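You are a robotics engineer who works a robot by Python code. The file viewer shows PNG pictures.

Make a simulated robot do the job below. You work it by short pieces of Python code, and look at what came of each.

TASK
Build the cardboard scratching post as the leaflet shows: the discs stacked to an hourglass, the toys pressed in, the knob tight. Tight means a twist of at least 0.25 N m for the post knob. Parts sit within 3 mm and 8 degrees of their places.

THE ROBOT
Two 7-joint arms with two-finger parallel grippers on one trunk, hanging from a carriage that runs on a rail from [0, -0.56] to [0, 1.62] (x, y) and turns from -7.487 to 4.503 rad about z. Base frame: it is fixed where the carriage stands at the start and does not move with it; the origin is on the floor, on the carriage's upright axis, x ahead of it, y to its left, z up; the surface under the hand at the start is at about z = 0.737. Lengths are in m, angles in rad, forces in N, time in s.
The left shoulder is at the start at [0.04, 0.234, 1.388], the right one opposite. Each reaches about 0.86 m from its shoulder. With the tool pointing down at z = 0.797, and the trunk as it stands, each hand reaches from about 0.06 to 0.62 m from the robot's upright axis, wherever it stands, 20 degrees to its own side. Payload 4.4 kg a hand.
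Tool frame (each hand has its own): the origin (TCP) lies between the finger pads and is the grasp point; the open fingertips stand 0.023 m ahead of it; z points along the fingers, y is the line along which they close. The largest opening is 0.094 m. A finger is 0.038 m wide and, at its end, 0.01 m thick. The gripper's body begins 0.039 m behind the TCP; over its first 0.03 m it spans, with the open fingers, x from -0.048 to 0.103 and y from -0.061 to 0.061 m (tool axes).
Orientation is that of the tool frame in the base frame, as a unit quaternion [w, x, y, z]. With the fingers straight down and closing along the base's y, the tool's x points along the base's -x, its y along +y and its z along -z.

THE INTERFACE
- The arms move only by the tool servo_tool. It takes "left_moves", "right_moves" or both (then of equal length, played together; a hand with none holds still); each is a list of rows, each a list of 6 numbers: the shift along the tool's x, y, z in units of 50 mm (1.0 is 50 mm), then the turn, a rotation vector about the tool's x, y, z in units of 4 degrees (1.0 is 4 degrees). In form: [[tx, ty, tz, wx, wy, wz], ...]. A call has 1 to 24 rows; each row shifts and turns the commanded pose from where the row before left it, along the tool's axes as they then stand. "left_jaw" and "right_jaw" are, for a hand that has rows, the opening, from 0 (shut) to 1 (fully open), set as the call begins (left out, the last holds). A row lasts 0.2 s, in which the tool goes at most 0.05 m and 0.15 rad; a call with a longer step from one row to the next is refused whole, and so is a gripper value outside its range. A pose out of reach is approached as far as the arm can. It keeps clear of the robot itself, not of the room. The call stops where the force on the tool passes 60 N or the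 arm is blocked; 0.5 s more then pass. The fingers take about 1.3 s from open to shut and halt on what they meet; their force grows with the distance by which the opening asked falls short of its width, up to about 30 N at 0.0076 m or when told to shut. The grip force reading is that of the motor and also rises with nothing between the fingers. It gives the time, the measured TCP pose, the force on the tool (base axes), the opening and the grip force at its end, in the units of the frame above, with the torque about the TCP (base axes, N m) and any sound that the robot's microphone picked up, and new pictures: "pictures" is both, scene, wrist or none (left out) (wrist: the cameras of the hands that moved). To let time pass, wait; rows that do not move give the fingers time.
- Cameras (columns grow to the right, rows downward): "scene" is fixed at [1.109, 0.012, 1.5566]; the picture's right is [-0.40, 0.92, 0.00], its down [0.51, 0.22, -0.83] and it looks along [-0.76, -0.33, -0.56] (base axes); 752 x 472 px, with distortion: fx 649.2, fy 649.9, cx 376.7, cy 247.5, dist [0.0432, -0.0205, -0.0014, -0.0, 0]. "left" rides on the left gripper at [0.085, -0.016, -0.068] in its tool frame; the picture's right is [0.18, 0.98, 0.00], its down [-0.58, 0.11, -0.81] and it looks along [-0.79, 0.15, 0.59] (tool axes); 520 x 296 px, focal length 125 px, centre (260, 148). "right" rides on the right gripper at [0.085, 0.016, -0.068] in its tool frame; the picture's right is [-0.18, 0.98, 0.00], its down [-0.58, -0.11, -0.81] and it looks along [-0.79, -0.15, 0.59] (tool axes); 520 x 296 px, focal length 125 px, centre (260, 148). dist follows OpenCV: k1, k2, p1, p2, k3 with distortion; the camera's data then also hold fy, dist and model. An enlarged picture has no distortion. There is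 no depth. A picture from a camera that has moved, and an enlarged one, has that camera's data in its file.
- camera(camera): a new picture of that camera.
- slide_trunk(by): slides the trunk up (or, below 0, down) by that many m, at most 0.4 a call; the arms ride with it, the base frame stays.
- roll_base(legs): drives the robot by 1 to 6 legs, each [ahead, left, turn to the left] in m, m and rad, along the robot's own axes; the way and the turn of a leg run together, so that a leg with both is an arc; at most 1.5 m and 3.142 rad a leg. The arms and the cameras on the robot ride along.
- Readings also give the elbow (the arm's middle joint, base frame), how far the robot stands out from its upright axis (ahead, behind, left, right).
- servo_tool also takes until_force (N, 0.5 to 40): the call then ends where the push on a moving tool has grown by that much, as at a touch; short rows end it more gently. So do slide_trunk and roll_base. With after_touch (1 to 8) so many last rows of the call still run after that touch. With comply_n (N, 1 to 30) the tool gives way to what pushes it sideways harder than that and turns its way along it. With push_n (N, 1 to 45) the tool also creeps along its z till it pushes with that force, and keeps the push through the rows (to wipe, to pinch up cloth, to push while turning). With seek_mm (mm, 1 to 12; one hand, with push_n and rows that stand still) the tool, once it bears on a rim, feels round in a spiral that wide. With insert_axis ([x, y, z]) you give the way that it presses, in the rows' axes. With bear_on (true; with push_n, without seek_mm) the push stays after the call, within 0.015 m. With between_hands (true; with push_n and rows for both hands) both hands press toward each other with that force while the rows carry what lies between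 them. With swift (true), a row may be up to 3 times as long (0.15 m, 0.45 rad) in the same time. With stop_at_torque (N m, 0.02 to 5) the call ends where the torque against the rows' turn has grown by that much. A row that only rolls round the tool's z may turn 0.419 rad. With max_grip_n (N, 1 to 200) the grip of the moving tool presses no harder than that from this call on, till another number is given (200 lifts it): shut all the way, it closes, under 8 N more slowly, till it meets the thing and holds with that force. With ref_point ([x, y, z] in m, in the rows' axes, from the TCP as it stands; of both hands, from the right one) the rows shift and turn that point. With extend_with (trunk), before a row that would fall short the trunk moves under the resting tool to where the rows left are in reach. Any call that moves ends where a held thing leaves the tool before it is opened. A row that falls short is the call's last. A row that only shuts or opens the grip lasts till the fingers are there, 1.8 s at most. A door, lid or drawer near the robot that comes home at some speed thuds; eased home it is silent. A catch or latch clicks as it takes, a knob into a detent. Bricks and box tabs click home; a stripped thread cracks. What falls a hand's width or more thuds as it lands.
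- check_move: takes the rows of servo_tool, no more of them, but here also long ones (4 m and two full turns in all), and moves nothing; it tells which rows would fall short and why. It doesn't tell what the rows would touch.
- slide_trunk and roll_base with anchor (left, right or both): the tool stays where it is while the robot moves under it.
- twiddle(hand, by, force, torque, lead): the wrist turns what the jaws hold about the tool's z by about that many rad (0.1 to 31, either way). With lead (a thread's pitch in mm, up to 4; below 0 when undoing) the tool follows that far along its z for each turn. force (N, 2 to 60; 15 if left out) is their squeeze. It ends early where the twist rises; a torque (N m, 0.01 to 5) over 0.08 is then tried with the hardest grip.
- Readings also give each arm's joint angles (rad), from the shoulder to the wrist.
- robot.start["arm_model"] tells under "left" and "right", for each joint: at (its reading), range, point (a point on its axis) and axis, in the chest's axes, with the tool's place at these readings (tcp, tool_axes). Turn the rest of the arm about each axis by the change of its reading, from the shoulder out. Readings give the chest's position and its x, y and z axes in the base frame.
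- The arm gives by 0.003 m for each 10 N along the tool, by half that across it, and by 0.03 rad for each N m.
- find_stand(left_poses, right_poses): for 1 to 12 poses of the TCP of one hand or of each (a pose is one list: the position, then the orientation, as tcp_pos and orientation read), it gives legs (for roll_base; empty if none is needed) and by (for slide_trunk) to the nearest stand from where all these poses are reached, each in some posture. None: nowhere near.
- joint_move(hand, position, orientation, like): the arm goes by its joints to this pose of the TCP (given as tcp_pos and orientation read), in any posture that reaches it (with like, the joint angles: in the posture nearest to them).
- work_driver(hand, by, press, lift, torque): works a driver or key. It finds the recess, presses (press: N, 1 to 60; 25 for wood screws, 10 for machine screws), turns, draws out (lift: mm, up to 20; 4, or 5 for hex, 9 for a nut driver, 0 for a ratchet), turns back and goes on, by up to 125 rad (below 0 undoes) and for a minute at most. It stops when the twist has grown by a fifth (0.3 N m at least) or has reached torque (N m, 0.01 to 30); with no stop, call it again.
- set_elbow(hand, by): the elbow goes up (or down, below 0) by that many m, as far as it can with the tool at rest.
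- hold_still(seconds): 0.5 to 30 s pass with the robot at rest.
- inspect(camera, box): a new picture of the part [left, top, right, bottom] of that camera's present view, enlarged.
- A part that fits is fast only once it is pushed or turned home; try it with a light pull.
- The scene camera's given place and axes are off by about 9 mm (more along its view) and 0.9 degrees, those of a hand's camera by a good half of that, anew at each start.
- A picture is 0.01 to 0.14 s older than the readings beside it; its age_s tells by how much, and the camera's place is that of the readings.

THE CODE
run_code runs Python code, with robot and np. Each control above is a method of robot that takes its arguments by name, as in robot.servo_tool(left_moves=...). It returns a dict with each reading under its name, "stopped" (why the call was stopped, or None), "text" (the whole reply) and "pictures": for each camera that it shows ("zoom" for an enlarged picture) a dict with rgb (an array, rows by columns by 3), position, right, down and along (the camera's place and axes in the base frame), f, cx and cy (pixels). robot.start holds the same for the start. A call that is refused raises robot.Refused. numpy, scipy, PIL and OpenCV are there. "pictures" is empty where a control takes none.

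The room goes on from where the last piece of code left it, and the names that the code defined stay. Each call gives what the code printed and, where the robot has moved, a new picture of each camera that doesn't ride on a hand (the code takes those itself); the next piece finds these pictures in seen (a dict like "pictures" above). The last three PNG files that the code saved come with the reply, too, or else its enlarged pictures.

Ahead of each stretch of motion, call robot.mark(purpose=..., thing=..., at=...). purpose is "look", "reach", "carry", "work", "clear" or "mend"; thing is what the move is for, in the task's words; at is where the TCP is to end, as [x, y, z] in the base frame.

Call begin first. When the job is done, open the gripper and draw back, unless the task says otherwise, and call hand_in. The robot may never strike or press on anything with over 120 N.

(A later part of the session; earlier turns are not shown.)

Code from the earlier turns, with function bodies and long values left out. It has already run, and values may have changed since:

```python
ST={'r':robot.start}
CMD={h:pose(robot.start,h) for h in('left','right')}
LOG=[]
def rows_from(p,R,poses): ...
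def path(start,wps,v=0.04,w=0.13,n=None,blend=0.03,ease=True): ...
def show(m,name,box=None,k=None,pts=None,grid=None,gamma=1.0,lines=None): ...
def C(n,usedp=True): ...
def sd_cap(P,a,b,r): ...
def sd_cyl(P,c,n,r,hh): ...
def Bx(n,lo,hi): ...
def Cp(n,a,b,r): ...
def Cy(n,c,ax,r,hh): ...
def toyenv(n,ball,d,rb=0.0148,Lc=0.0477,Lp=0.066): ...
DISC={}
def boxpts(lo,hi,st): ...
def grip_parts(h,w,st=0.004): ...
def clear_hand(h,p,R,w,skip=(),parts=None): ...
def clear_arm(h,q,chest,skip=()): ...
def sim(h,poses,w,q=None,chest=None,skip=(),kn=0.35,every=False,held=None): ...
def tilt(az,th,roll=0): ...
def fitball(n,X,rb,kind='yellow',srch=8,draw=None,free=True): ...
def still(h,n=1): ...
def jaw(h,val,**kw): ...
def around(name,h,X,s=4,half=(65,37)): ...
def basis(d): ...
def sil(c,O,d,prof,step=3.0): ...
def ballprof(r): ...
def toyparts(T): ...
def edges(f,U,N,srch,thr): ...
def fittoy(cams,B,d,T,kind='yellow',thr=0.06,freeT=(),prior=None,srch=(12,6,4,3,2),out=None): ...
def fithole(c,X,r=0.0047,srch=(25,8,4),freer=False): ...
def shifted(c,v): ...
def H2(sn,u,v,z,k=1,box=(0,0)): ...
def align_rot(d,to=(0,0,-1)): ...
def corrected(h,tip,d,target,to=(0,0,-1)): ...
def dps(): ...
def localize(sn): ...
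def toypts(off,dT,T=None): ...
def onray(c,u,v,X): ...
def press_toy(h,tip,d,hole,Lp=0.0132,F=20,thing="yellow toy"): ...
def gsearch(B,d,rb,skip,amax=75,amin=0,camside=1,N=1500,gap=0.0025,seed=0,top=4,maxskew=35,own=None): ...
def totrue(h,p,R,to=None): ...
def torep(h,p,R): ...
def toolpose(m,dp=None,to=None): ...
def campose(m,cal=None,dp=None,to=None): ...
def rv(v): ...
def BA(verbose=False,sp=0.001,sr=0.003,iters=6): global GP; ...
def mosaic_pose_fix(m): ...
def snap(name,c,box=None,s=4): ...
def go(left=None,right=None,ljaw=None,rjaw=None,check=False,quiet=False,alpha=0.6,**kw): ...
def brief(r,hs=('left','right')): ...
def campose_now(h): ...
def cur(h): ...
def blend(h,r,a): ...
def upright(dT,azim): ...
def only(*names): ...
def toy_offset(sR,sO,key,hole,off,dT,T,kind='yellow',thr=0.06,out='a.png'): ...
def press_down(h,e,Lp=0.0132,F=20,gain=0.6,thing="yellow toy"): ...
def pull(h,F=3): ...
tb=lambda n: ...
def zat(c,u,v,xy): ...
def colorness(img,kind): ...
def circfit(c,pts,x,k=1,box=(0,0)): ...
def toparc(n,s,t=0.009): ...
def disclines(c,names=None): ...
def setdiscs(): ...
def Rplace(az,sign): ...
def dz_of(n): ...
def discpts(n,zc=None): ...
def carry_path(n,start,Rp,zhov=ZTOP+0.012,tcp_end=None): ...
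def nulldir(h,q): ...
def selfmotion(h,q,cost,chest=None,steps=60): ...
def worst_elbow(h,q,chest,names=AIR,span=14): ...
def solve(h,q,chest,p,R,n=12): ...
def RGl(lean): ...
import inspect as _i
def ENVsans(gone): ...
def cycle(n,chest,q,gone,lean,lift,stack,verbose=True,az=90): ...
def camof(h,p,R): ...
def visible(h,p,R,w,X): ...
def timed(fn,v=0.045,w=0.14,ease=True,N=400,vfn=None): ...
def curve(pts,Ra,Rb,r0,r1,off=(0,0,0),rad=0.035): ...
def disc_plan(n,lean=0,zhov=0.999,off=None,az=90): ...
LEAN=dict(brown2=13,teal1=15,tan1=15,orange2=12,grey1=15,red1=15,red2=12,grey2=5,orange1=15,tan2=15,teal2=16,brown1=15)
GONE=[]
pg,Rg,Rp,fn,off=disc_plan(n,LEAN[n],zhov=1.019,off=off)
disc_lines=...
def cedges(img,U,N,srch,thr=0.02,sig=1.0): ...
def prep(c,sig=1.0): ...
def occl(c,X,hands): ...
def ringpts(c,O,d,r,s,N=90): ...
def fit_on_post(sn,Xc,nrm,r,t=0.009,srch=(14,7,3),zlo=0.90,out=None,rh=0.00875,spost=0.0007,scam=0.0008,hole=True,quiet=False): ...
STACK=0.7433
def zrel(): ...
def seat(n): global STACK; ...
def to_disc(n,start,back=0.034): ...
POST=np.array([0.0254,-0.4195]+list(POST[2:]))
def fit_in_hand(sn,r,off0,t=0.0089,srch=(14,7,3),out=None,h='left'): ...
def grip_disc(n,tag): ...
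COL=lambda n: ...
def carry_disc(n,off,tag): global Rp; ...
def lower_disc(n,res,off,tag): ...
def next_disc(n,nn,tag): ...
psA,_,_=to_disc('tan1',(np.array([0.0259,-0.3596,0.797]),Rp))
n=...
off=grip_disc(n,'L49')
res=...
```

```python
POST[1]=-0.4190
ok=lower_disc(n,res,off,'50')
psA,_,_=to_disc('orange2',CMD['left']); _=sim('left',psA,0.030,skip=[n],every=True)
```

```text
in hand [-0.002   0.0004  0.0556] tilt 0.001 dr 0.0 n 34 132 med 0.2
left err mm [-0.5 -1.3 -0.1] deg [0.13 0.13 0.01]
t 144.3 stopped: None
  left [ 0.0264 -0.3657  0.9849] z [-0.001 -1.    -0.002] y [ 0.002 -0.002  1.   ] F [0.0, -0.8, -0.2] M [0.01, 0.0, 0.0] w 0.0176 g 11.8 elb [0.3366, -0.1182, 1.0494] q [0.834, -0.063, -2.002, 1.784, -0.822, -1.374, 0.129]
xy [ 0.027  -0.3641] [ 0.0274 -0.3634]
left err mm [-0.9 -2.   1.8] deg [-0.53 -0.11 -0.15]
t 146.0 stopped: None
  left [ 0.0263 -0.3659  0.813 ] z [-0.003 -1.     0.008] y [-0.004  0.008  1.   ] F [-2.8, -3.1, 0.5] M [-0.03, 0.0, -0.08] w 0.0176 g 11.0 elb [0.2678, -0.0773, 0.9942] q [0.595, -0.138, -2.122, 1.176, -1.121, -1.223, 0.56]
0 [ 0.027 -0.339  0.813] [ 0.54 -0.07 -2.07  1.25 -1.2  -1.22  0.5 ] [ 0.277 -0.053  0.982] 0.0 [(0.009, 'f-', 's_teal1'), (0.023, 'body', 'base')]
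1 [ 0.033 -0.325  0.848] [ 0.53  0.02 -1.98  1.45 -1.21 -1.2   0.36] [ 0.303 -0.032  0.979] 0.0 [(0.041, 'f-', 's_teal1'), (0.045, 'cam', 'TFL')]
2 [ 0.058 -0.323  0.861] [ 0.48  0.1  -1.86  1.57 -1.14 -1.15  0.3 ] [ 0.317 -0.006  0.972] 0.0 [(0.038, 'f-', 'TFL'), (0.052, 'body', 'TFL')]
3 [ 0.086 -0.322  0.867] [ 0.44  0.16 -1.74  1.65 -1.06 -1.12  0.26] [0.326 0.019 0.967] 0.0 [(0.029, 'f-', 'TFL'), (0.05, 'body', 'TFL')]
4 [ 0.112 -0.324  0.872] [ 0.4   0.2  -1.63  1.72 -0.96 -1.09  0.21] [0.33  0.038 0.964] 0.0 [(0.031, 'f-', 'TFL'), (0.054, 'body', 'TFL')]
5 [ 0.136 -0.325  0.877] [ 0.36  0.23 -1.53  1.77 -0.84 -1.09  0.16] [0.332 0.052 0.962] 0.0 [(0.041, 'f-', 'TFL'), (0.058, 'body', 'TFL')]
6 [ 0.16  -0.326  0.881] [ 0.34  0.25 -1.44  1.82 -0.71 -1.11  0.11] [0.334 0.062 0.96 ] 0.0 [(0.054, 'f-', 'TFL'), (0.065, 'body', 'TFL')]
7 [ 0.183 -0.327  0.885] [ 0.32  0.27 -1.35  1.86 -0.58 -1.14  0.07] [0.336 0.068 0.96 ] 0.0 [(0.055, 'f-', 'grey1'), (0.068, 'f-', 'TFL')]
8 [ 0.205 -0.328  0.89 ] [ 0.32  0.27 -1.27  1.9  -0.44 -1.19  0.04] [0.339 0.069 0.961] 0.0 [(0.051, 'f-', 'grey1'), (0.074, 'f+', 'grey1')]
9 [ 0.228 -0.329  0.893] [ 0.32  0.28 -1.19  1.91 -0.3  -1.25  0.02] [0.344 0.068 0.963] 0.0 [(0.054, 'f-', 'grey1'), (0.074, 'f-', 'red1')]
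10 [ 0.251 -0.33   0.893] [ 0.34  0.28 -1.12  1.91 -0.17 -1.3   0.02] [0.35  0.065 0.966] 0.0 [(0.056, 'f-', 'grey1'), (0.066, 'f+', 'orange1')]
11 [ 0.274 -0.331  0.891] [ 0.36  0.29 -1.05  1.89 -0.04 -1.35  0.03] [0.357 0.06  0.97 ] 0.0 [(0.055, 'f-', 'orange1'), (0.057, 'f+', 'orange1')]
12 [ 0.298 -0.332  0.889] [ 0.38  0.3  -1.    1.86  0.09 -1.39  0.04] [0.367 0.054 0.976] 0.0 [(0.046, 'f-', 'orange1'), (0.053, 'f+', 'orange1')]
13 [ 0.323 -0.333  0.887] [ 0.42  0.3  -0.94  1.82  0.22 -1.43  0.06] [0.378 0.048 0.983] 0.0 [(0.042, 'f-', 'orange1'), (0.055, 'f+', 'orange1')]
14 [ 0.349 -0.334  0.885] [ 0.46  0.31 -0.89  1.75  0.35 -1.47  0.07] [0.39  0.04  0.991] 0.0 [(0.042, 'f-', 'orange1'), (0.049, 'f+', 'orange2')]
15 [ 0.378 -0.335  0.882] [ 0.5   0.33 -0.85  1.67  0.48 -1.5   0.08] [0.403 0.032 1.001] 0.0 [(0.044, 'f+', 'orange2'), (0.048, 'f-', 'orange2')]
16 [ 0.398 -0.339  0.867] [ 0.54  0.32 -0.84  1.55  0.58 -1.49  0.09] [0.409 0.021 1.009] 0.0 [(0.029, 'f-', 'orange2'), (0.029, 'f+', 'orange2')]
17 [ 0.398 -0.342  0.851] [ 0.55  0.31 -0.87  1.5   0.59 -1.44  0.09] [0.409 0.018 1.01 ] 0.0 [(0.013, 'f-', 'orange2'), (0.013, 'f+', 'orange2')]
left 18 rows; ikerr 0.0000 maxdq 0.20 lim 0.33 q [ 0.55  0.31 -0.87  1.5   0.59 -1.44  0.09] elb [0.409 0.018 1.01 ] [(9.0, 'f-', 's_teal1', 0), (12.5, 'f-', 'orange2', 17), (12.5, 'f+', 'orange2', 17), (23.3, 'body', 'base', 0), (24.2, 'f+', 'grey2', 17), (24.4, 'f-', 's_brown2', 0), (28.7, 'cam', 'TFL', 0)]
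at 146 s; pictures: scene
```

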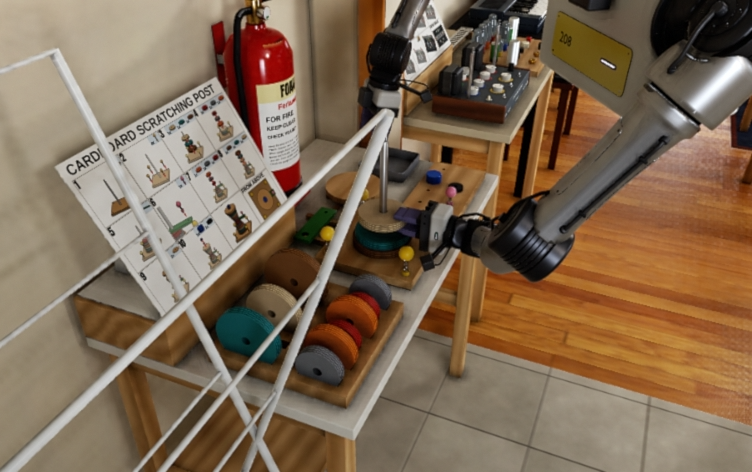

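```python
POST[1]=-0.4196
if next_disc(n,'orange2','51'): n='orange2'
```

```text
left 18 rows; ikerr 0.0000 maxdq 0.20 lim 0.33 q [ 0.55  0.31 -0.87  1.5   0.59 -1.44  0.09] elb [0.409 0.018 1.01 ] [(9.0, 'f-', 's_teal1', 0), (12.5, 'f-', 'orange2', 17), (12.5, 'f+', 'orange2', 17), (23.3, 'body', 'base', 0), (24.2, 'f+', 'grey2', 17), (24.4, 'f-', 's_brown2', 0), (28.7, 'cam', 'TFL', 0)]
t 146.9 stopped: None
  left [ 0.0293 -0.3631  0.8122] z [ 0.001 -1.     0.001] y [-0.005  0.001  1.   ] F [1.2, -0.4, -0.1] M [0.03, 0.02, 0.03] w 0.0298 g 0.3 elb [0.2711, -0.0777, 0.9937] q [0.597, -0.134, -2.121, 1.183, -1.114, -1.222, 0.55]
left err mm [3.6 1.6 1.1] deg [ 0.27 -0.02  0.08]
t 150.9 stopped: None
  left [ 0.4019 -0.3406  0.8526] z [ 0.    -0.204 -0.979] y [ 1.  0. -0.] F [1.1, 0.5, -0.4] M [-0.01, 0.04, -0.01] w 0.0297 g 0.1 elb [0.469, 0.0066, 1.0625] q [0.773, 0.435, -1.236, 1.497, 0.808, -1.272, 0.297]
a.png box [0, 0, 720, 480] k 1.2
b.png box [0, 0, 960, 800] k 1
at 151 s; pictures: scene, a.png, b.png
```

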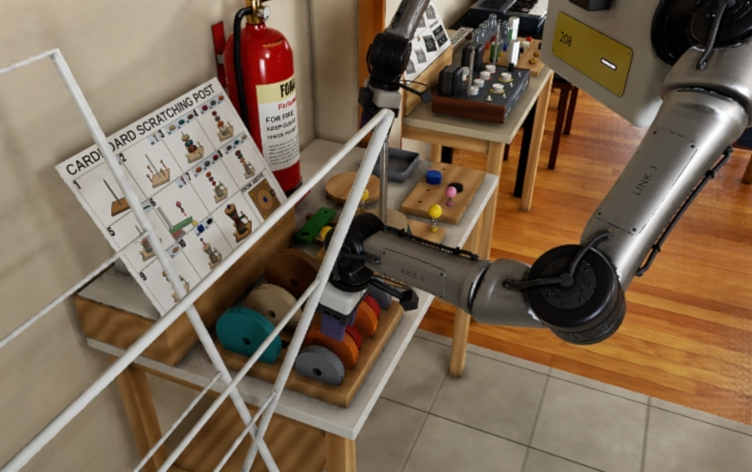

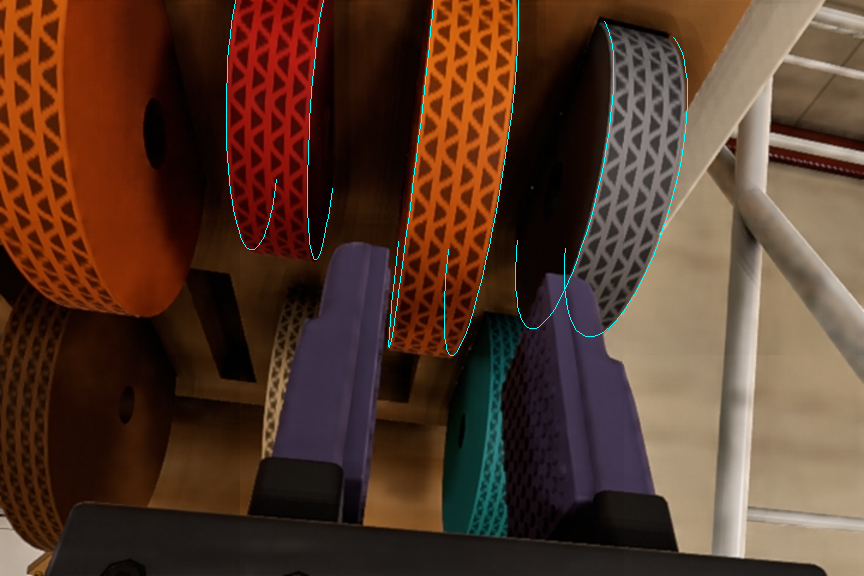

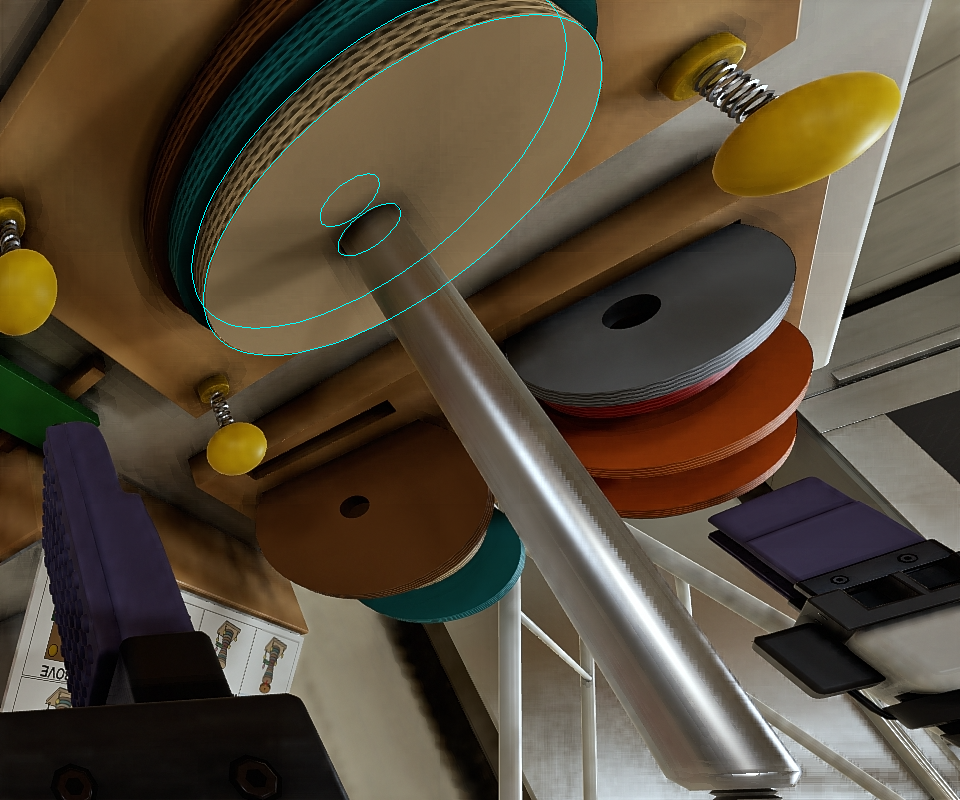

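```python
def grip_disc(n,tag):
    pg,Rg,_,_,off=disc_plan(n,LEAN[n]); blend('left',ST['r'],0.7)
    p=CMD['left'][0]; m=0.65*p+0.35*pg; m[0]=pg[0]
    r=go(left=[(m,Rg),(pg,Rg)] if abs(p[0]-pg[0])<0.002 else [(np.r_[pg[0],0.85*p[1:]+0.15*pg[1:]],Rg),(np.r_[pg[0],0.4*p[1:]+0.6*pg[1:]],Rg),(pg,Rg)])
    if r['stopped']: return None
    r=jaw('left',0.0,max_grip_n=12)
    snap(tag,'left',[190,0,350,200],s=4)
    return fit_in_hand(tag,DISC[n][3]+0.0002,off,out='b.png')
src=_i.getsource(lower_disc).replace("until_force=6)","until_force=6,alpha=0.3)").replace("    r=go(left=ps)\n","    r=go(left=ps,alpha=0.0)\n"); exec(src); SRC_lower=src
src=_i.getsource(next_disc).replace("    jaw('left',0.31)\n","    r=jaw('left',0.31); blend('left',r,0.5); psA,pg2,Rg2=to_disc(nn,CMD['left'])\n"); exec(src); SRC_next=src
off=grip_disc(n,'L52')
if off is not None and abs(ST['r']['left_gripper_width']-0.0178)<0.001:
    res=carry_disc(n,off,'53')
```

```text
left err mm [-1.4 -0.6 -2. ] deg [ 0.25 -0.05  0.12]
t 151.8 stopped: None
  left [ 0.3963 -0.3494  0.8159] z [ 0.    -0.205 -0.979] y [ 1.     0.002 -0.   ] F [0.1, -0.7, 0.0] M [0.01, -0.01, -0.03] w 0.0297 g 0.0 elb [0.453, -0.0023, 1.0505] q [0.747, 0.379, -1.25, 1.379, 0.782, -1.201, 0.264]
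t 153.6 stopped: None
  left [ 0.3965 -0.3491  0.8163] z [ 0.003 -0.205 -0.979] y [1.    0.002 0.003] F [0.9, -0.1, 0.4] M [0.01, -0.05, -0.04] w 0.0175 g 10.7 elb [0.453, -0.0023, 1.0505] q [0.747, 0.379, -1.25, 1.382, 0.78, -1.201, 0.264]
in hand [-0.0024  0.0011  0.0485] tilt -0.012 dr -0.03 n 32 110 med 0.38
b.png box [0, 0, 640, 800] k 1
left 18 rows; ikerr 0.0000 maxdq 0.14 lim 0.35 q [ 0.55  0.01 -1.66  1.86 -0.91 -1.11 -0.22] elb [ 0.309 -0.046  0.987] [(2.7, 'held', 'rack', 0), (18.3, 'f-', 'post', 17), (20.5, 'f+', 'grey2', 0), (23.1, 'held', 'red2', 1), (24.2, 'held', 'grey2', 1), (29.3, 'f-', 'red2', 0), (29.8, 'held', 'post', 15)]
left err mm [-0.8  1.5  1.3] deg [ 0.13 -0.05  0.  ]
t 158.1 stopped: None
  left [ 0.0262 -0.3695  0.9987] z [-0.001 -1.    -0.002] y [-0.001 -0.002  1.   ] F [-0.2, 0.4, 0.2] M [0.0, 0.02, 0.03] w 0.0175 g 11.0 elb [0.3374, -0.14, 1.0724] q [0.916, -0.096, -2.042, 1.805, -0.752, -1.429, 0.161]
disc-post mm [0.78 3.03] z 0.9989 nrm [0.005 0.    1.   ] shift [ 1.7  1.5 -0.2] post [ 0.1 -0. ] dr,dt,drh,drp [-0.13 -0.22 -0.   -0.4 ] cams [ 0.1 -0.2 -1.2 -0.3  0.1  1.2]
at 158 s; pictures: scene, b.png, a.png
```

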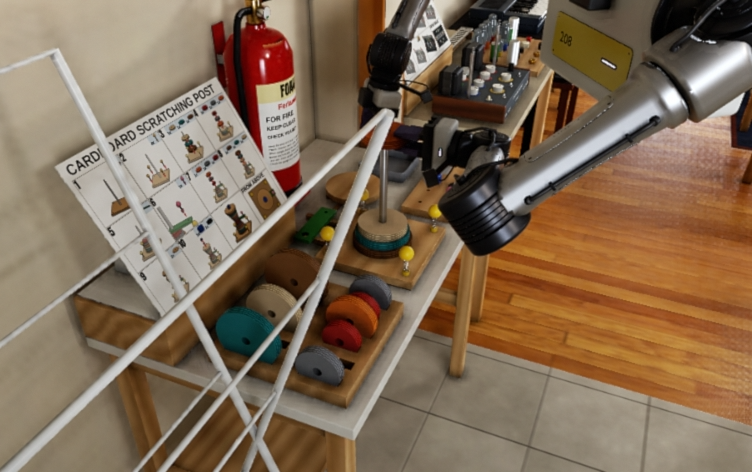

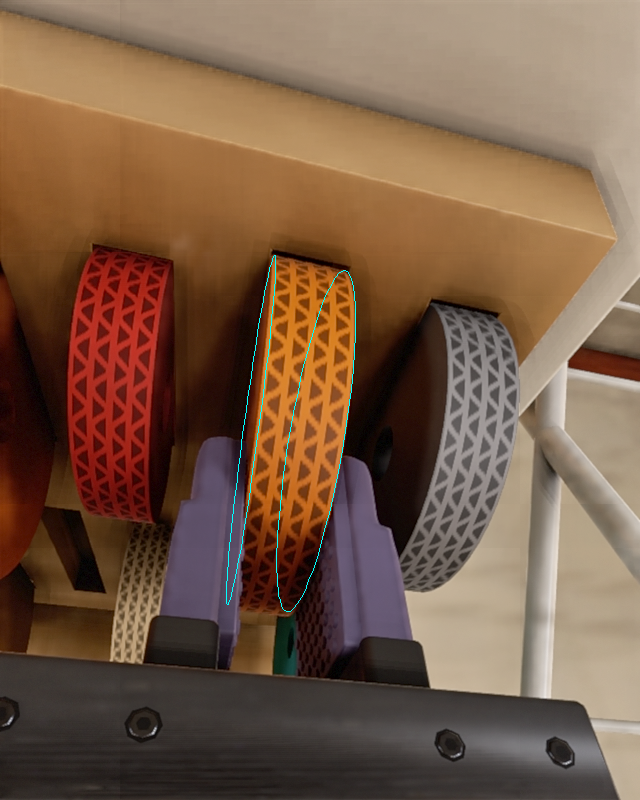

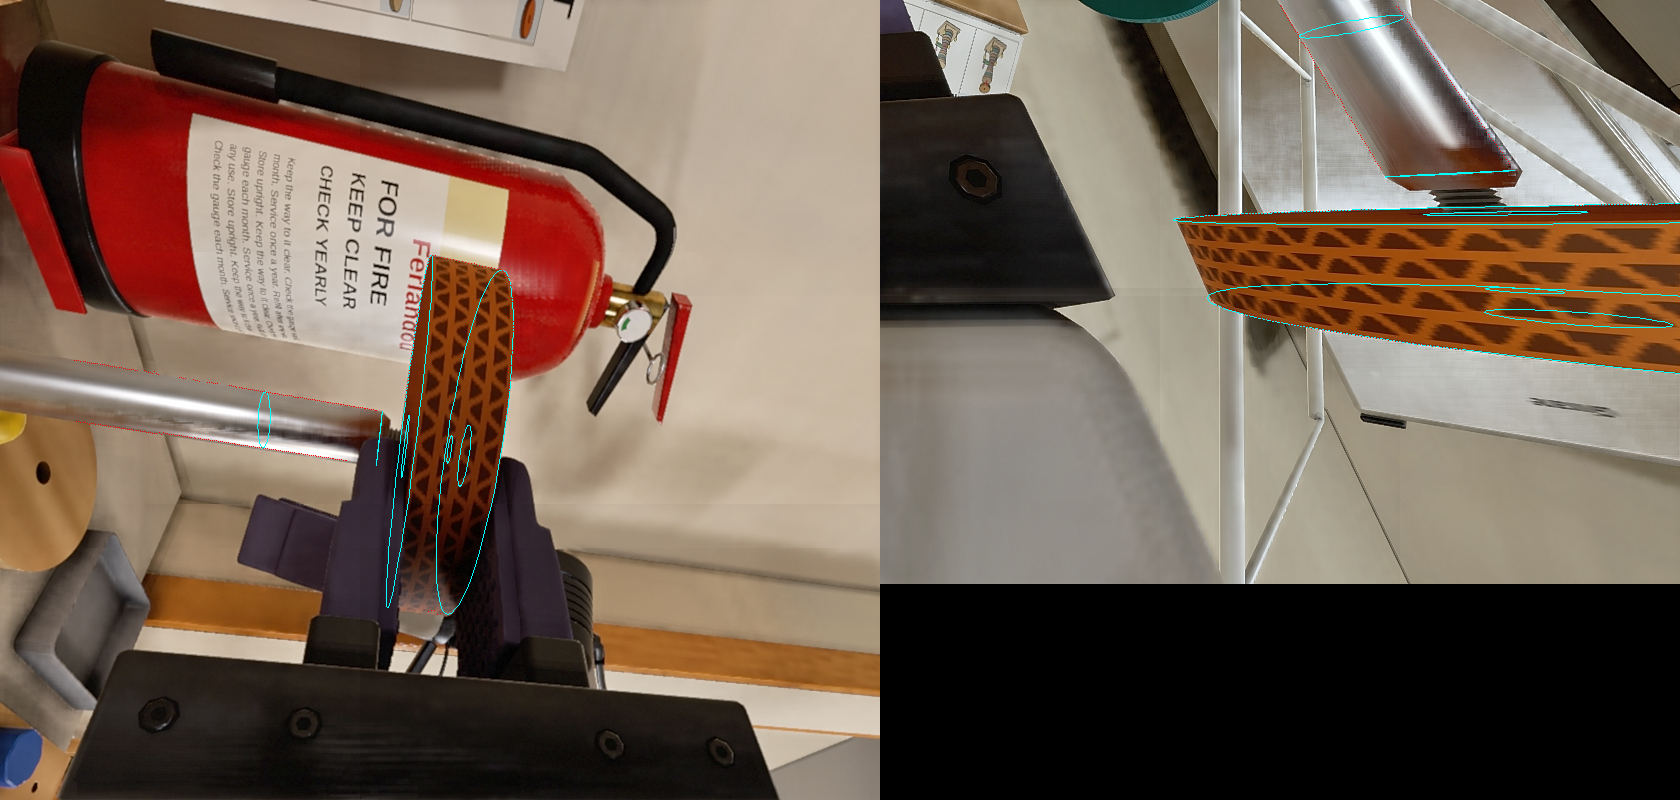

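```python
def lower_disc(n,res,off,tag):
    O,d,P,x=res; off=0.5*(off+fit_in_hand('L'+tag,DISC[n][3]+0.0002,off))*[1,0,1]
    xy=CMD['left'][0][:2]-0.85*(O-P)[:2]; z0=CMD['left'][0][2]
    zr=zrel(); ze=max(z0+0.985-O[2],zr); k=int(np.ceil((z0-ze)/0.008)); zs=[z0-0.002]+list(np.linspace(z0,ze,k+1)[1:])
    r=go(left=[(np.r_[xy,z],Rp) for z in zs],until_force=6,alpha=0.3)
    if r['stopped']: return False
    xy2=(np.r_[POST[:2],0]-Rp@off)[:2]; F=np.array(r['left_wrist_force'][:2]); print('xy',xy.round(4),xy2.round(4))
    xy2=xy+np.clip(0.6*(xy2-xy),-0.002,0.002)+np.where(np.abs(F)>1.2,F*0.0002,0)
    if zs[-1]-zr>0.06: ps=path((np.r_[xy,zs[-1]],Rp),[(np.r_[xy2,zs[-1]-0.05],Rp),(np.r_[xy2,zr],Rp)],v=0.036)
    elif zs[-1]-zr>0.002: ps=path((np.r_[xy,zs[-1]],Rp),[(np.r_[0.5*(xy+xy2),zr],Rp)],v=0.03)
    else: return True
    r=go(left=ps,alpha=0.0)
    return not r['stopped'] and np.linalg.norm(r['left_wrist_force'])<9
def carry_disc(n,off,tag):
    global Rp
    off=off*[1,0,1]
    pg,Rg,Rp,fn,off=disc_plan(n,LEAN[n],zhov=1.0195,off=off)
    e=CMD['left'][0]-fn(0)[0]
    psB=timed(lambda u:(fn(u)[0]+e*max(0,1-u*3),fn(u)[1])); pe=psB[-1][0]
    sim('left',psB,0.018,skip=[n],held=discpts(n,off[2]))
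    rr=robot.check_move(left_moves=rows_from(*CMD['left'],psB))
    if 'every row is in reach' not in rr['text']: print(rr['text']); return None
    robot.mark(purpose='carry',thing=COL(n),at=[float(pe[0]),float(pe[1]),float(zrel())])
    r=go(left=psB)
    if r['stopped']: return None
    p,R=cur('left'); snap('L'+tag,'left',[150,0,370,200],s=4); snap('R'+tag,'right',[320,150,520,296],s=4)
    return fit_on_post(['L'+tag,'R'+tag],p+R@off,R[:,1],DISC[n][3],out='a.png',quiet=True)
psA,_,_=to_disc('grey1',(np.array([0.0275,-0.3715,zrel()]),Rp)); _=sim('left',psA,0.030,q=[0.595,-0.138,-2.122,1.176,-1.121,-1.223,0.56],skip=[n])
if lower_disc(n,res,off,'53'):
    if next_disc(n,'grey1','54'): n='grey1'
```

```text
left 17 rows; ikerr 0.0000 maxdq 0.18 lim 0.34 q [ 0.3   0.07 -0.88  1.64  0.23 -1.52  0.21] elb [0.292 0.021 0.957] [(8.4, 'f-', 's_tan1', 0), (12.5, 'f-', 'grey1', 16), (12.5, 'f+', 'grey1', 16), (23.3, 'cam', 'TFL', 0), (23.9, 'f-', 's_teal1', 0), (24.1, 'f+', 'red1', 16), (28.8, 'f-', 'TFL', 5)]
in hand [-0.0027  0.0007  0.0489] tilt -0.003 dr 0.03 n 32 107 med 0.2
left err mm [ 0.1 -0.7  0.8] deg [-0.21  0.02  0.08]
t 159.1 stopped: None
  left [ 0.0265 -0.3732  0.9866] z [ 0.001 -1.     0.004] y [0.    0.004 1.   ] F [0.7, -2.4, 0.6] M [0.0, -0.03, 0.01] w 0.0175 g 10.8 elb [0.3353, -0.1418, 1.0687] q [0.902, -0.106, -2.063, 1.758, -0.773, -1.421, 0.199]
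xy [ 0.0266 -0.3728] [ 0.028  -0.3709]
left err mm [-0.8 -0.5  0.3] deg [-0.11 -0.02  0.08]
t 160.7 stopped: None
  left [ 0.0266 -0.3723  0.8296] z [ 0.001 -1.     0.001] y [0.    0.001 1.   ] F [1.3, -0.4, 0.3] M [-0.02, 0.0, 0.0] w 0.0175 g 11.0 elb [0.2756, -0.092, 1.0045] q [0.642, -0.148, -2.138, 1.229, -1.051, -1.243, 0.527]
left 17 rows; ikerr 0.0000 maxdq 0.18 lim 0.32 q [ 0.31  0.08 -0.89  1.65  0.23 -1.52  0.22] elb [0.294 0.021 0.957] [(8.4, 'f-', 's_tan1', 0), (12.5, 'f-', 'grey1', 16), (12.5, 'f+', 'grey1', 16), (22.6, 'cam', 'TFL', 0), (23.9, 'f-', 's_teal1', 0), (24.1, 'f+', 'red1', 16), (28.9, 'f-', 'TFL', 5)]
t 161.4 stopped: None
  left [ 0.0269 -0.373   0.8289] z [-0.001 -1.    -0.002] y [ 0.002 -0.002  1.   ] F [-1.0, -0.1, -3.0] M [0.08, 0.0, -0.06] w 0.0293 g 1.6 elb [0.2756, -0.092, 1.0045] q [0.642, -0.148, -2.138, 1.229, -1.051, -1.241, 0.527]
left err mm [-0.4 -0.1 -0.7] deg [-0.11 -0.12 -0.02]
t 165.3 stopped: None
  left [ 0.2292 -0.34    0.8374] z [ 0.001 -0.261 -0.965] y [ 1.    -0.001  0.002] F [0.2, 0.8, -0.1] M [-0.01, 0.01, 0.0] w 0.029 g 0.1 elb [0.3697, -0.003, 0.9928] q [0.536, 0.209, -1.206, 1.646, 0.447, -1.419, 0.504]
a.png box [0, 0, 720, 480] k 1.2
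b.png box [0, 0, 960, 800] k 1
at 165 s; pictures: scene, a.png, b.png
```

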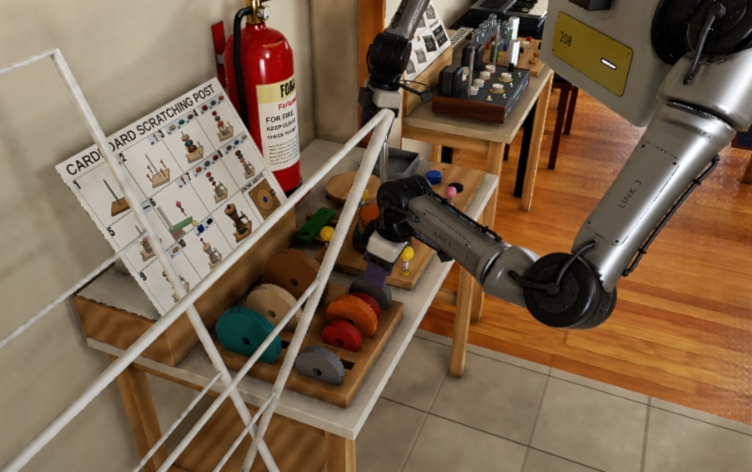

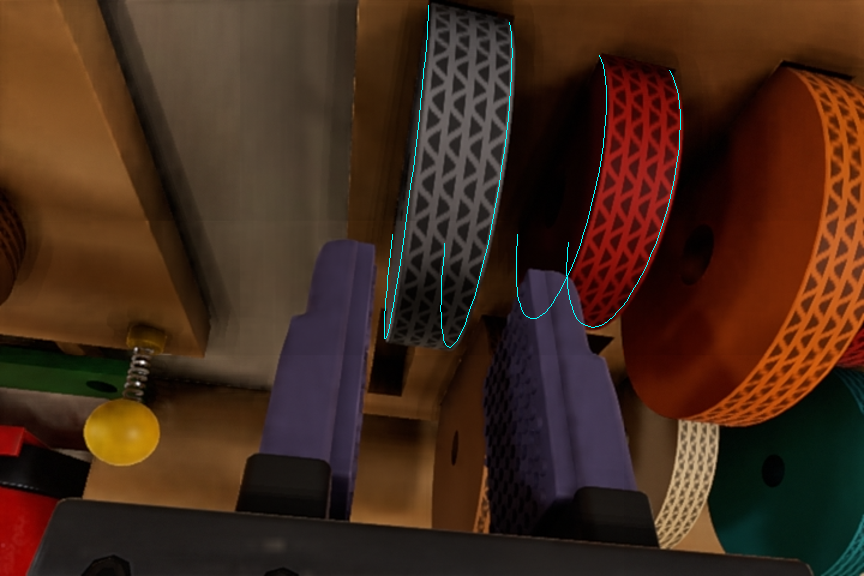

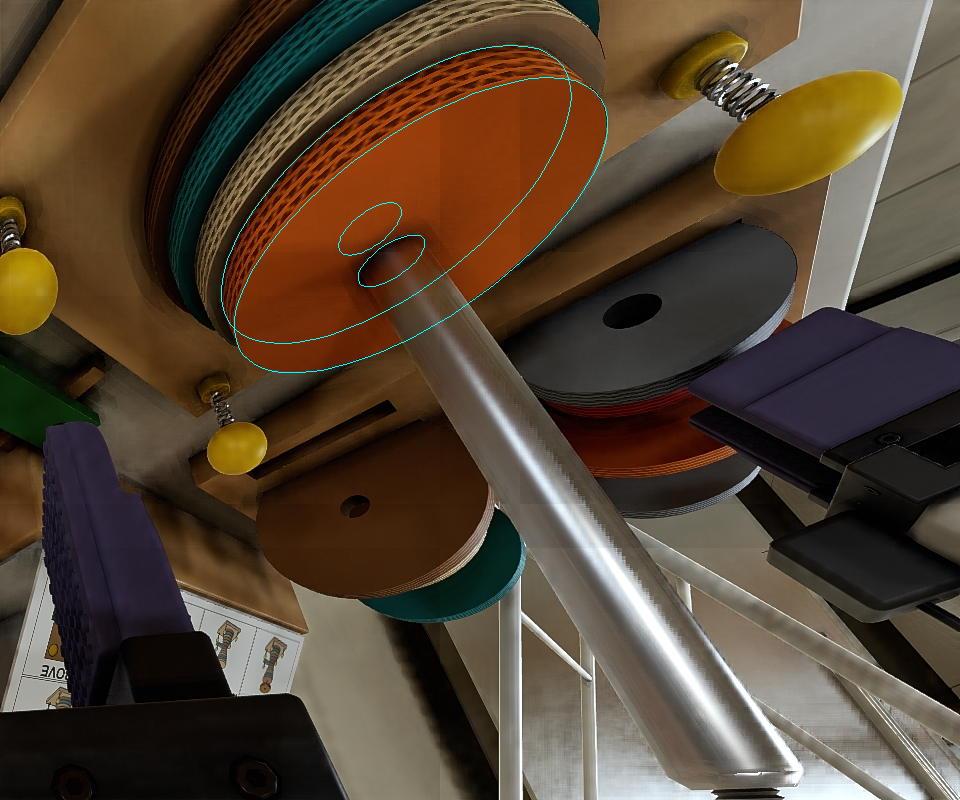

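```python
off=grip_disc(n,'L55')
if off is not None and abs(ST['r']['left_gripper_width']-0.0178)<0.001:
    res=carry_disc(n,off,'56')
```

```text
left err mm [-0.7  0.3  0.8] deg [-0.13 -0.06 -0.07]
t 166.2 stopped: None
  left [ 0.2297 -0.3485  0.8071] z [ 0.001 -0.261 -0.965] y [ 1.    -0.001  0.002] F [0.1, 0.8, 0.0] M [0.0, 0.02, -0.02] w 0.029 g 0.0 elb [0.3631, -0.0067, 0.9903] q [0.522, 0.178, -1.216, 1.532, 0.428, -1.332, 0.476]
t 167.3 stopped: None
  left [ 0.2298 -0.3485  0.8071] z [-0.    -0.263 -0.965] y [ 1.    -0.001  0.   ] F [0.8, 1.2, -1.2] M [0.02, 0.01, 0.03] w 0.0179 g 11.6 elb [0.3631, -0.0067, 0.9903] q [0.522, 0.18, -1.216, 1.532, 0.428, -1.332, 0.476]
in hand [-0.0013  0.0007  0.0426] tilt -0.017 dr 0.05 n 33 86 med 0.53
b.png box [0, 0, 640, 800] k 1
left 17 rows; ikerr 0.0000 maxdq 0.11 lim 0.39 q [ 0.55  0.   -1.65  1.83 -0.92 -1.09 -0.21] elb [ 0.306 -0.048  0.987] [(4.0, 'held', 'rack', 0), (11.3, 'f-', 'post', 16), (21.1, 'f+', 'red1', 0), (24.2, 'held', 'red1', 0), (29.3, 'held', 'post', 14), (29.5, 'f+', 'post', 16), (31.7, 'held', 'table', 0)]
left err mm [1.3 2.4 1.1] deg [-0.06  0.38  0.09]
t 171.2 stopped: None
  left [ 0.0284 -0.3745  1.0202] z [ 0.001 -1.     0.001] y [0.006 0.001 1.   ] F [-0.2, 0.3, -0.9] M [0.02, 0.0, 0.06] w 0.0179 g 11.5 elb [0.3396, -0.1456, 1.0814] q [0.937, -0.096, -2.0, 1.845, -0.721, -1.429, 0.122]
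disc-post mm [1.94 3.68] z 1.0203 nrm [0.01  0.003 1.   ] shift [ 0.8  1.3 -0.3] post [0.2 0.1] dr,dt,drh,drp [-0.08 -0.05 -0.09 -0.37] cams [ 0.2 -0.6 -0.6 -0.5  0.4  0.6]
at 171 s; pictures: scene, b.png, a.png
```

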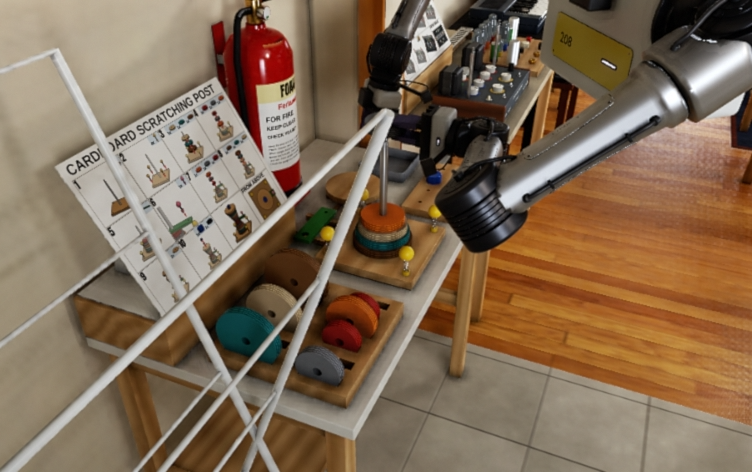

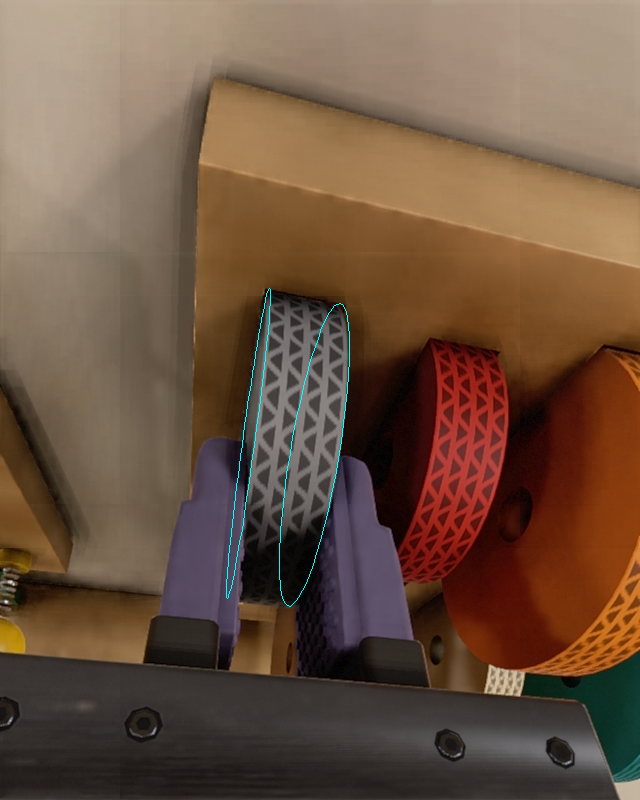

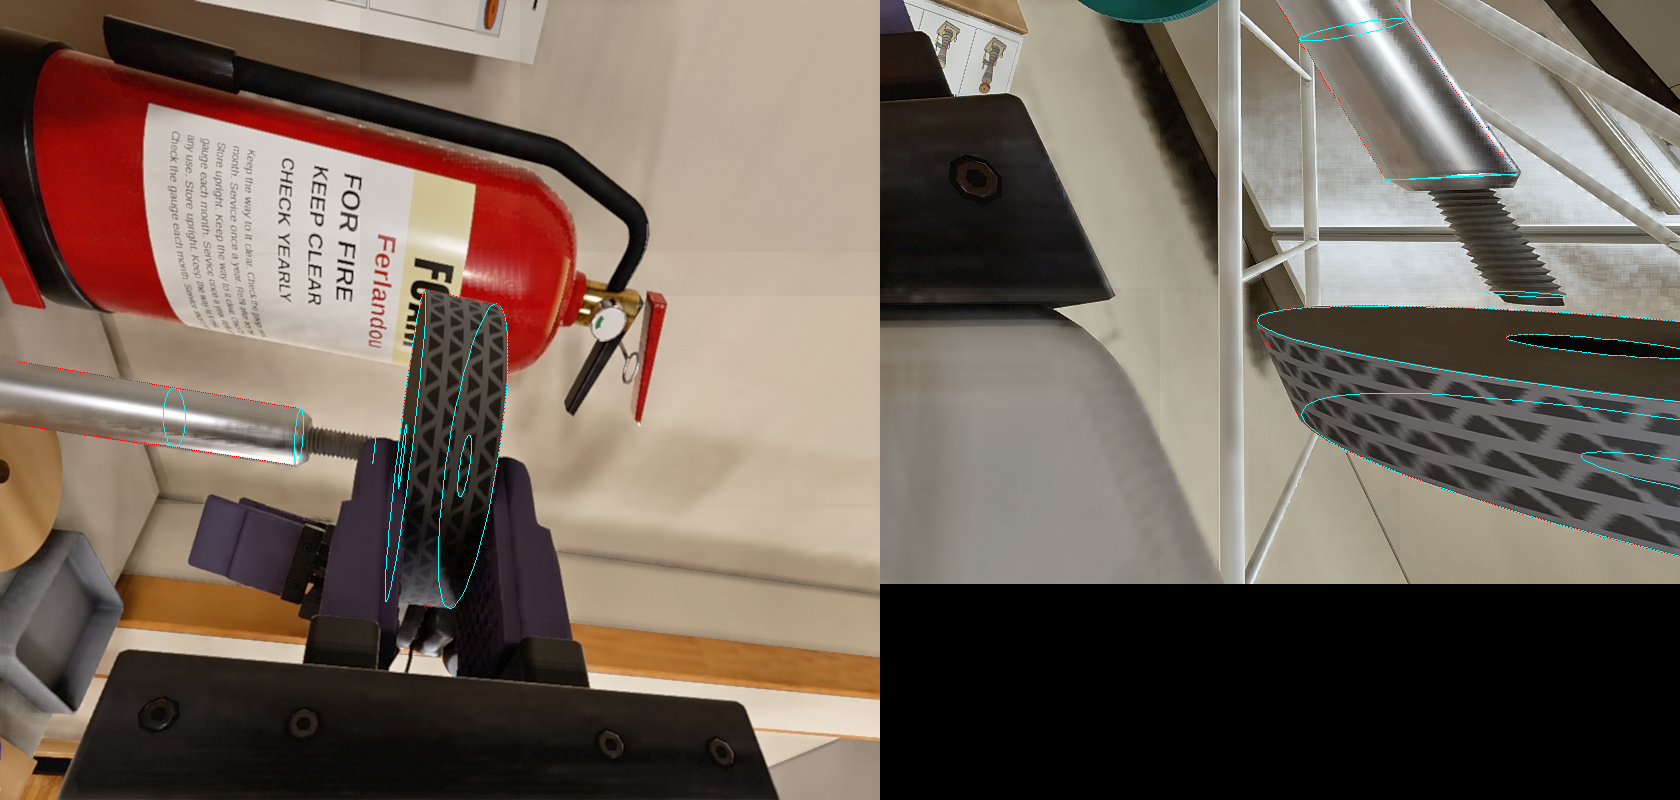

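```python
for z in(0.8473,0.852,0.856): print(z,[(round(d*1000,1),a,b) for d,a,b in clear_hand('left',np.array([0.0267,-0.3775,z]),Rp,0.03,skip=[n])[:3]])
_zrel=zrel
def zrel(): return 0.856 if n=='grey1' else _zrel()
psA,_,_=to_disc('red1',(np.array([0.0267,-0.3775,zrel()]),Rp)); _=sim('left',psA,0.030,q=[0.642,-0.148,-2.138,1.229,-1.051,-1.243,0.527],skip=[n])
if lower_disc(n,res,off,'56'):
    if next_disc(n,'red1','57'): n='red1'
```

```text
0.8473 [(-1.3, 'cam', 'TFL'), (4.5, 'f-', 's_orange2'), (10.3, 'f+', 'post')]
0.852 [(3.1, 'cam', 'TFL'), (9.2, 'f-', 's_orange2'), (10.3, 'f+', 'post')]
0.856 [(6.9, 'cam', 'TFL'), (10.3, 'f+', 'post'), (10.3, 'f-', 'post')]
left 17 rows; ikerr 0.0000 maxdq 0.17 lim 0.34 q [ 0.38  0.16 -0.91  1.6   0.34 -1.45  0.22] elb [0.331 0.022 0.968] [(7.0, 'f+', 'orange1', 16), (13.4, 'f-', 's_orange2', 0), (14.3, 'f+', 'red1', 16), (14.3, 'f-', 'red1', 16), (22.8, 'cam', 'TFL', 0), (31.0, 'f-', 'TFL', 3), (31.4, 'f-', 's_tan1', 0)]
in hand [-0.0011  0.      0.0416] tilt -0.002 dr 0.1 n 32 89 med 0.19
left err mm [ 1.8 -0.9  6.3] deg [ 0.25 -0.09 -0.01]
t 173.3 stopped: stopped in row 6 (left hand): the force on the tool changed by as much as was asked; the commanded pose now li
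  left [ 0.0277 -0.3793  0.9912] z [-0.001 -1.    -0.004] y [-0.001 -0.004  1.   ] F [-0.5, 1.3, -0.6] M [0.02, 0.02, -0.01] w 0.0179 g 11.6 elb [0.3351, -0.1424, 1.0705] q [0.904, -0.103, -2.032, 1.763, -0.757, -1.398, 0.171]
at 173 s; pictures: scene
```

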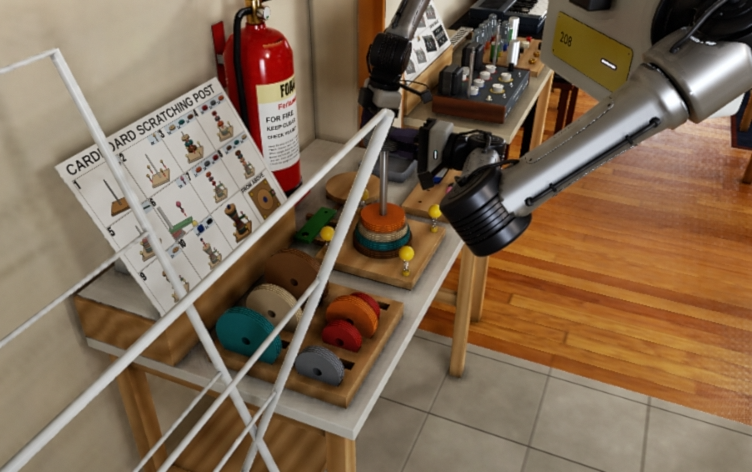

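```python
print(LOG[-1])
p,R=cur('left'); snap('L58','left',[150,0,370,200],s=4); snap('R58','right',[320,150,520,296],s=4)
off=fit_in_hand('L58',DISC[n][3]+0.0002,off)*[1,0,1]
res=fit_on_post(['L58','R58'],p+R@off,R[:,1],DISC[n][3],out='a.png',quiet=True)
```

```text
clock: 173.3
left_tcp_pos: [0.0277, -0.3795, 0.9918]
left_orientation: [0.705, 0.709, 0.0, 0.0]
left_wrist_force: [-0.5, 1.3, -0.6]
left_moment: [0.02, 0.02, -0.01]
left_gripper_width: 0.0179
left_gripper_force: 11.6
left_joint angles: [0.904, -0.103, -2.032, 1.763, -0.757, -1.398, 0.171]
left_elbow: [0.3351, -0.1424, 1.0705]
right_tcp_pos: [-0.1207, -0.5018, 0.9413]
right_orientation: [0.098, 0.383, 0.918, -0.04]
right_wrist_force: [-0.3, -0.2, -0.3]
right_moment: [-0.01, -0.03, 0.0]
right_gripper_width: 0.0562
right_gripper_force: 0.1
right_joint angles: [0.611, 1.524, -1.332, 2.241, 0.859, -0.911, 0.871]
right_elbow: [-0.4181, -0.4442, 1.271]
left joints allow a turn about the tool's z of: [3.665, -3.665]
trunk travel left (down, up): [-0.446, 0.324]
robot x, y, heading: [-0.0011, -0.0006, -0.876]
stands out: [0.405, 0.094, 0.297, 0.678]
chest position: [-0.0001, 0.001, 1.3087]
chest axes: [[0.64, -0.7684, -0.0003], [0.7684, 0.64, 0.0001], [0.0001, -0.0003, 1.0]]
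stopped in row 6 (left hand): the force on the tool changed by as much as was asked; the commanded pose now lies on the row's line, as far along as the tool got
in hand [-0.0007  0.0002  0.0438] tilt -0.001 dr 0.08 n 25 88 med 0.33
disc-post mm [ 2.09 -1.15] z 0.9903 nrm [ 0.009 -0.003  1.   ] shift [ 1.1  2.3 -0.6] post [ 0.5 -0.3] dr,dt,drh,drp [-0.42  0.02 -0.   -0.37] cams [-0.5  0.5 -0.6 -0.2 -0.2  0.6]
at 173 s; pictures: a.png
```

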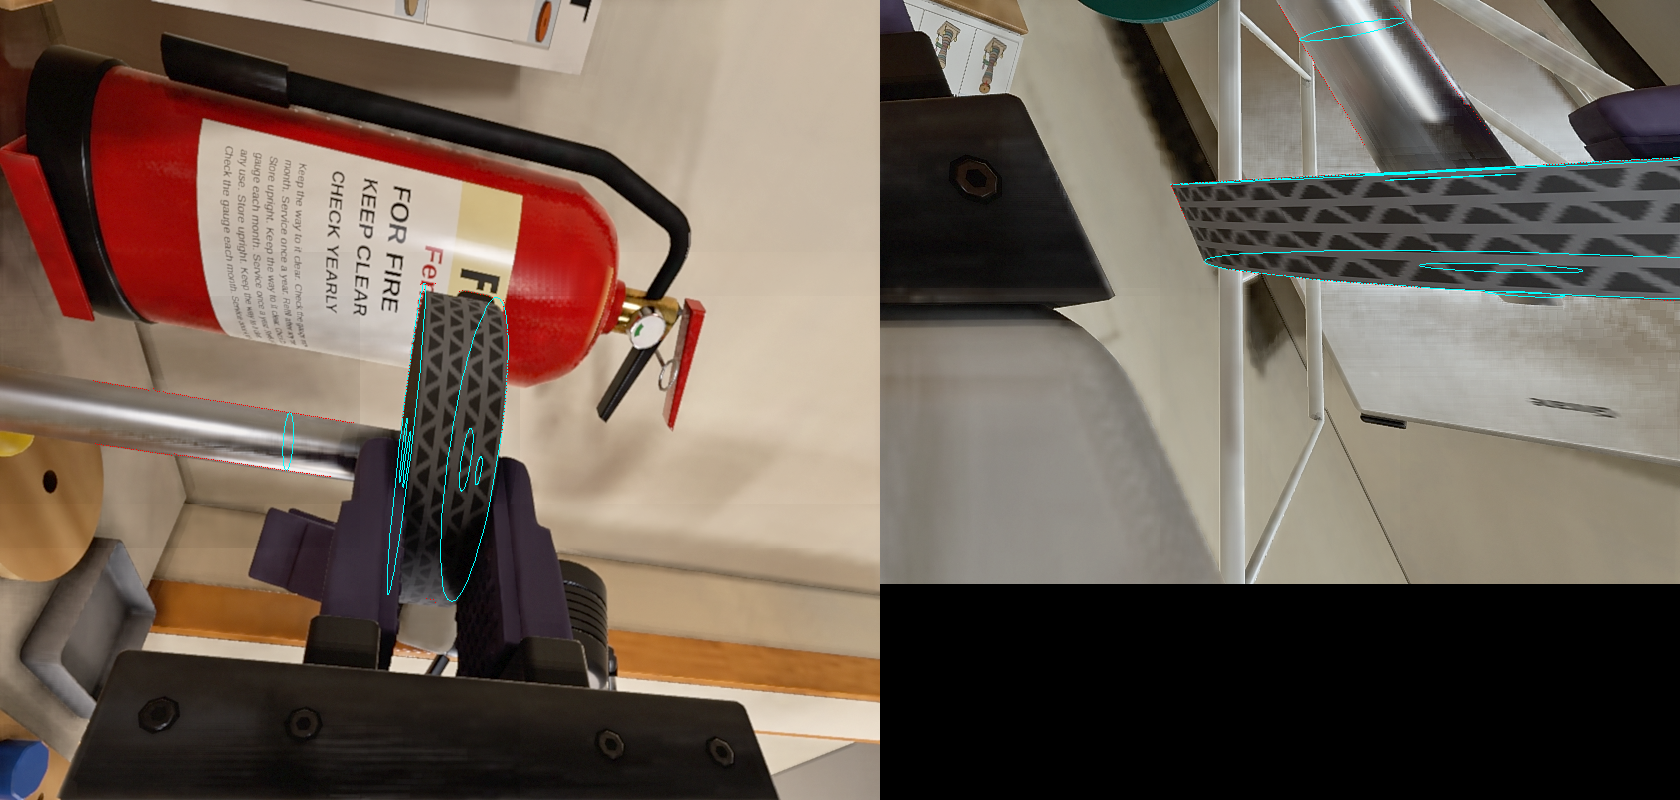

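```python
xy=np.array([0.0268,-0.3781])
ps=[(np.r_[xy,0.985],Rp)]+path((np.r_[xy,0.985],Rp),[(np.r_[xy+[0,0.0004],zrel()],Rp)],v=0.036)
r=go(left=ps,alpha=0.0)
if not r['stopped'] and np.linalg.norm(r['left_wrist_force'])<9:
    if next_disc(n,'red1','57'): n='red1'
```

```text
left err mm [-1.1 -0.3  0.6] deg [-0.33  0.09  0.1 ]
t 175.0 stopped: None
  left [ 0.0256 -0.3778  0.8572] z [ 0.002 -1.     0.004] y [0.002 0.004 1.   ] F [0.1, -0.7, -0.2] M [0.03, -0.03, 0.04] w 0.0179 g 11.8 elb [0.286, -0.1006, 1.0151] q [0.686, -0.14, -2.121, 1.321, -1.009, -1.262, 0.463]
left 17 rows; ikerr 0.0000 maxdq 0.12 lim 0.33 q [ 0.37  0.16 -0.91  1.6   0.33 -1.45  0.22] elb [0.332 0.022 0.969] [(7.0, 'f+', 'orange1', 16), (13.4, 'f-', 's_orange2', 0), (14.3, 'f+', 'red1', 16), (14.3, 'f-', 'red1', 16), (22.7, 'cam', 'TFL', 0), (31.0, 'f-', 'TFL', 3), (31.4, 'f-', 's_tan1', 0)]
t 175.7 stopped: None
  left [ 0.0255 -0.3777  0.857 ] z [ 0.001 -1.     0.004] y [0.003 0.004 1.   ] F [-0.1, 0.6, -1.0] M [0.01, -0.03, -0.02] w 0.0287 g 0.1 elb [0.286, -0.1006, 1.0151] q [0.686, -0.14, -2.121, 1.321, -1.007, -1.26, 0.463]
left err mm [-1.3 -1.3 -0.7] deg [ 0.25 -0.14 -0.12]
t 179.6 stopped: None
  left [ 0.2707 -0.3425  0.8276] z [ 0.002 -0.255 -0.967] y [ 1.    -0.003  0.003] F [-0.6, 0.9, -0.3] M [-0.02, 0.0, 0.0] w 0.0287 g 0.1 elb [0.4021, -0.0013, 1.0122] q [0.611, 0.276, -1.25, 1.597, 0.543, -1.332, 0.487]
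a.png box [0, 0, 720, 480] k 1.2
b.png box [0, 0, 960, 800] k 1
at 180 s; pictures: scene, a.png, b.png
```

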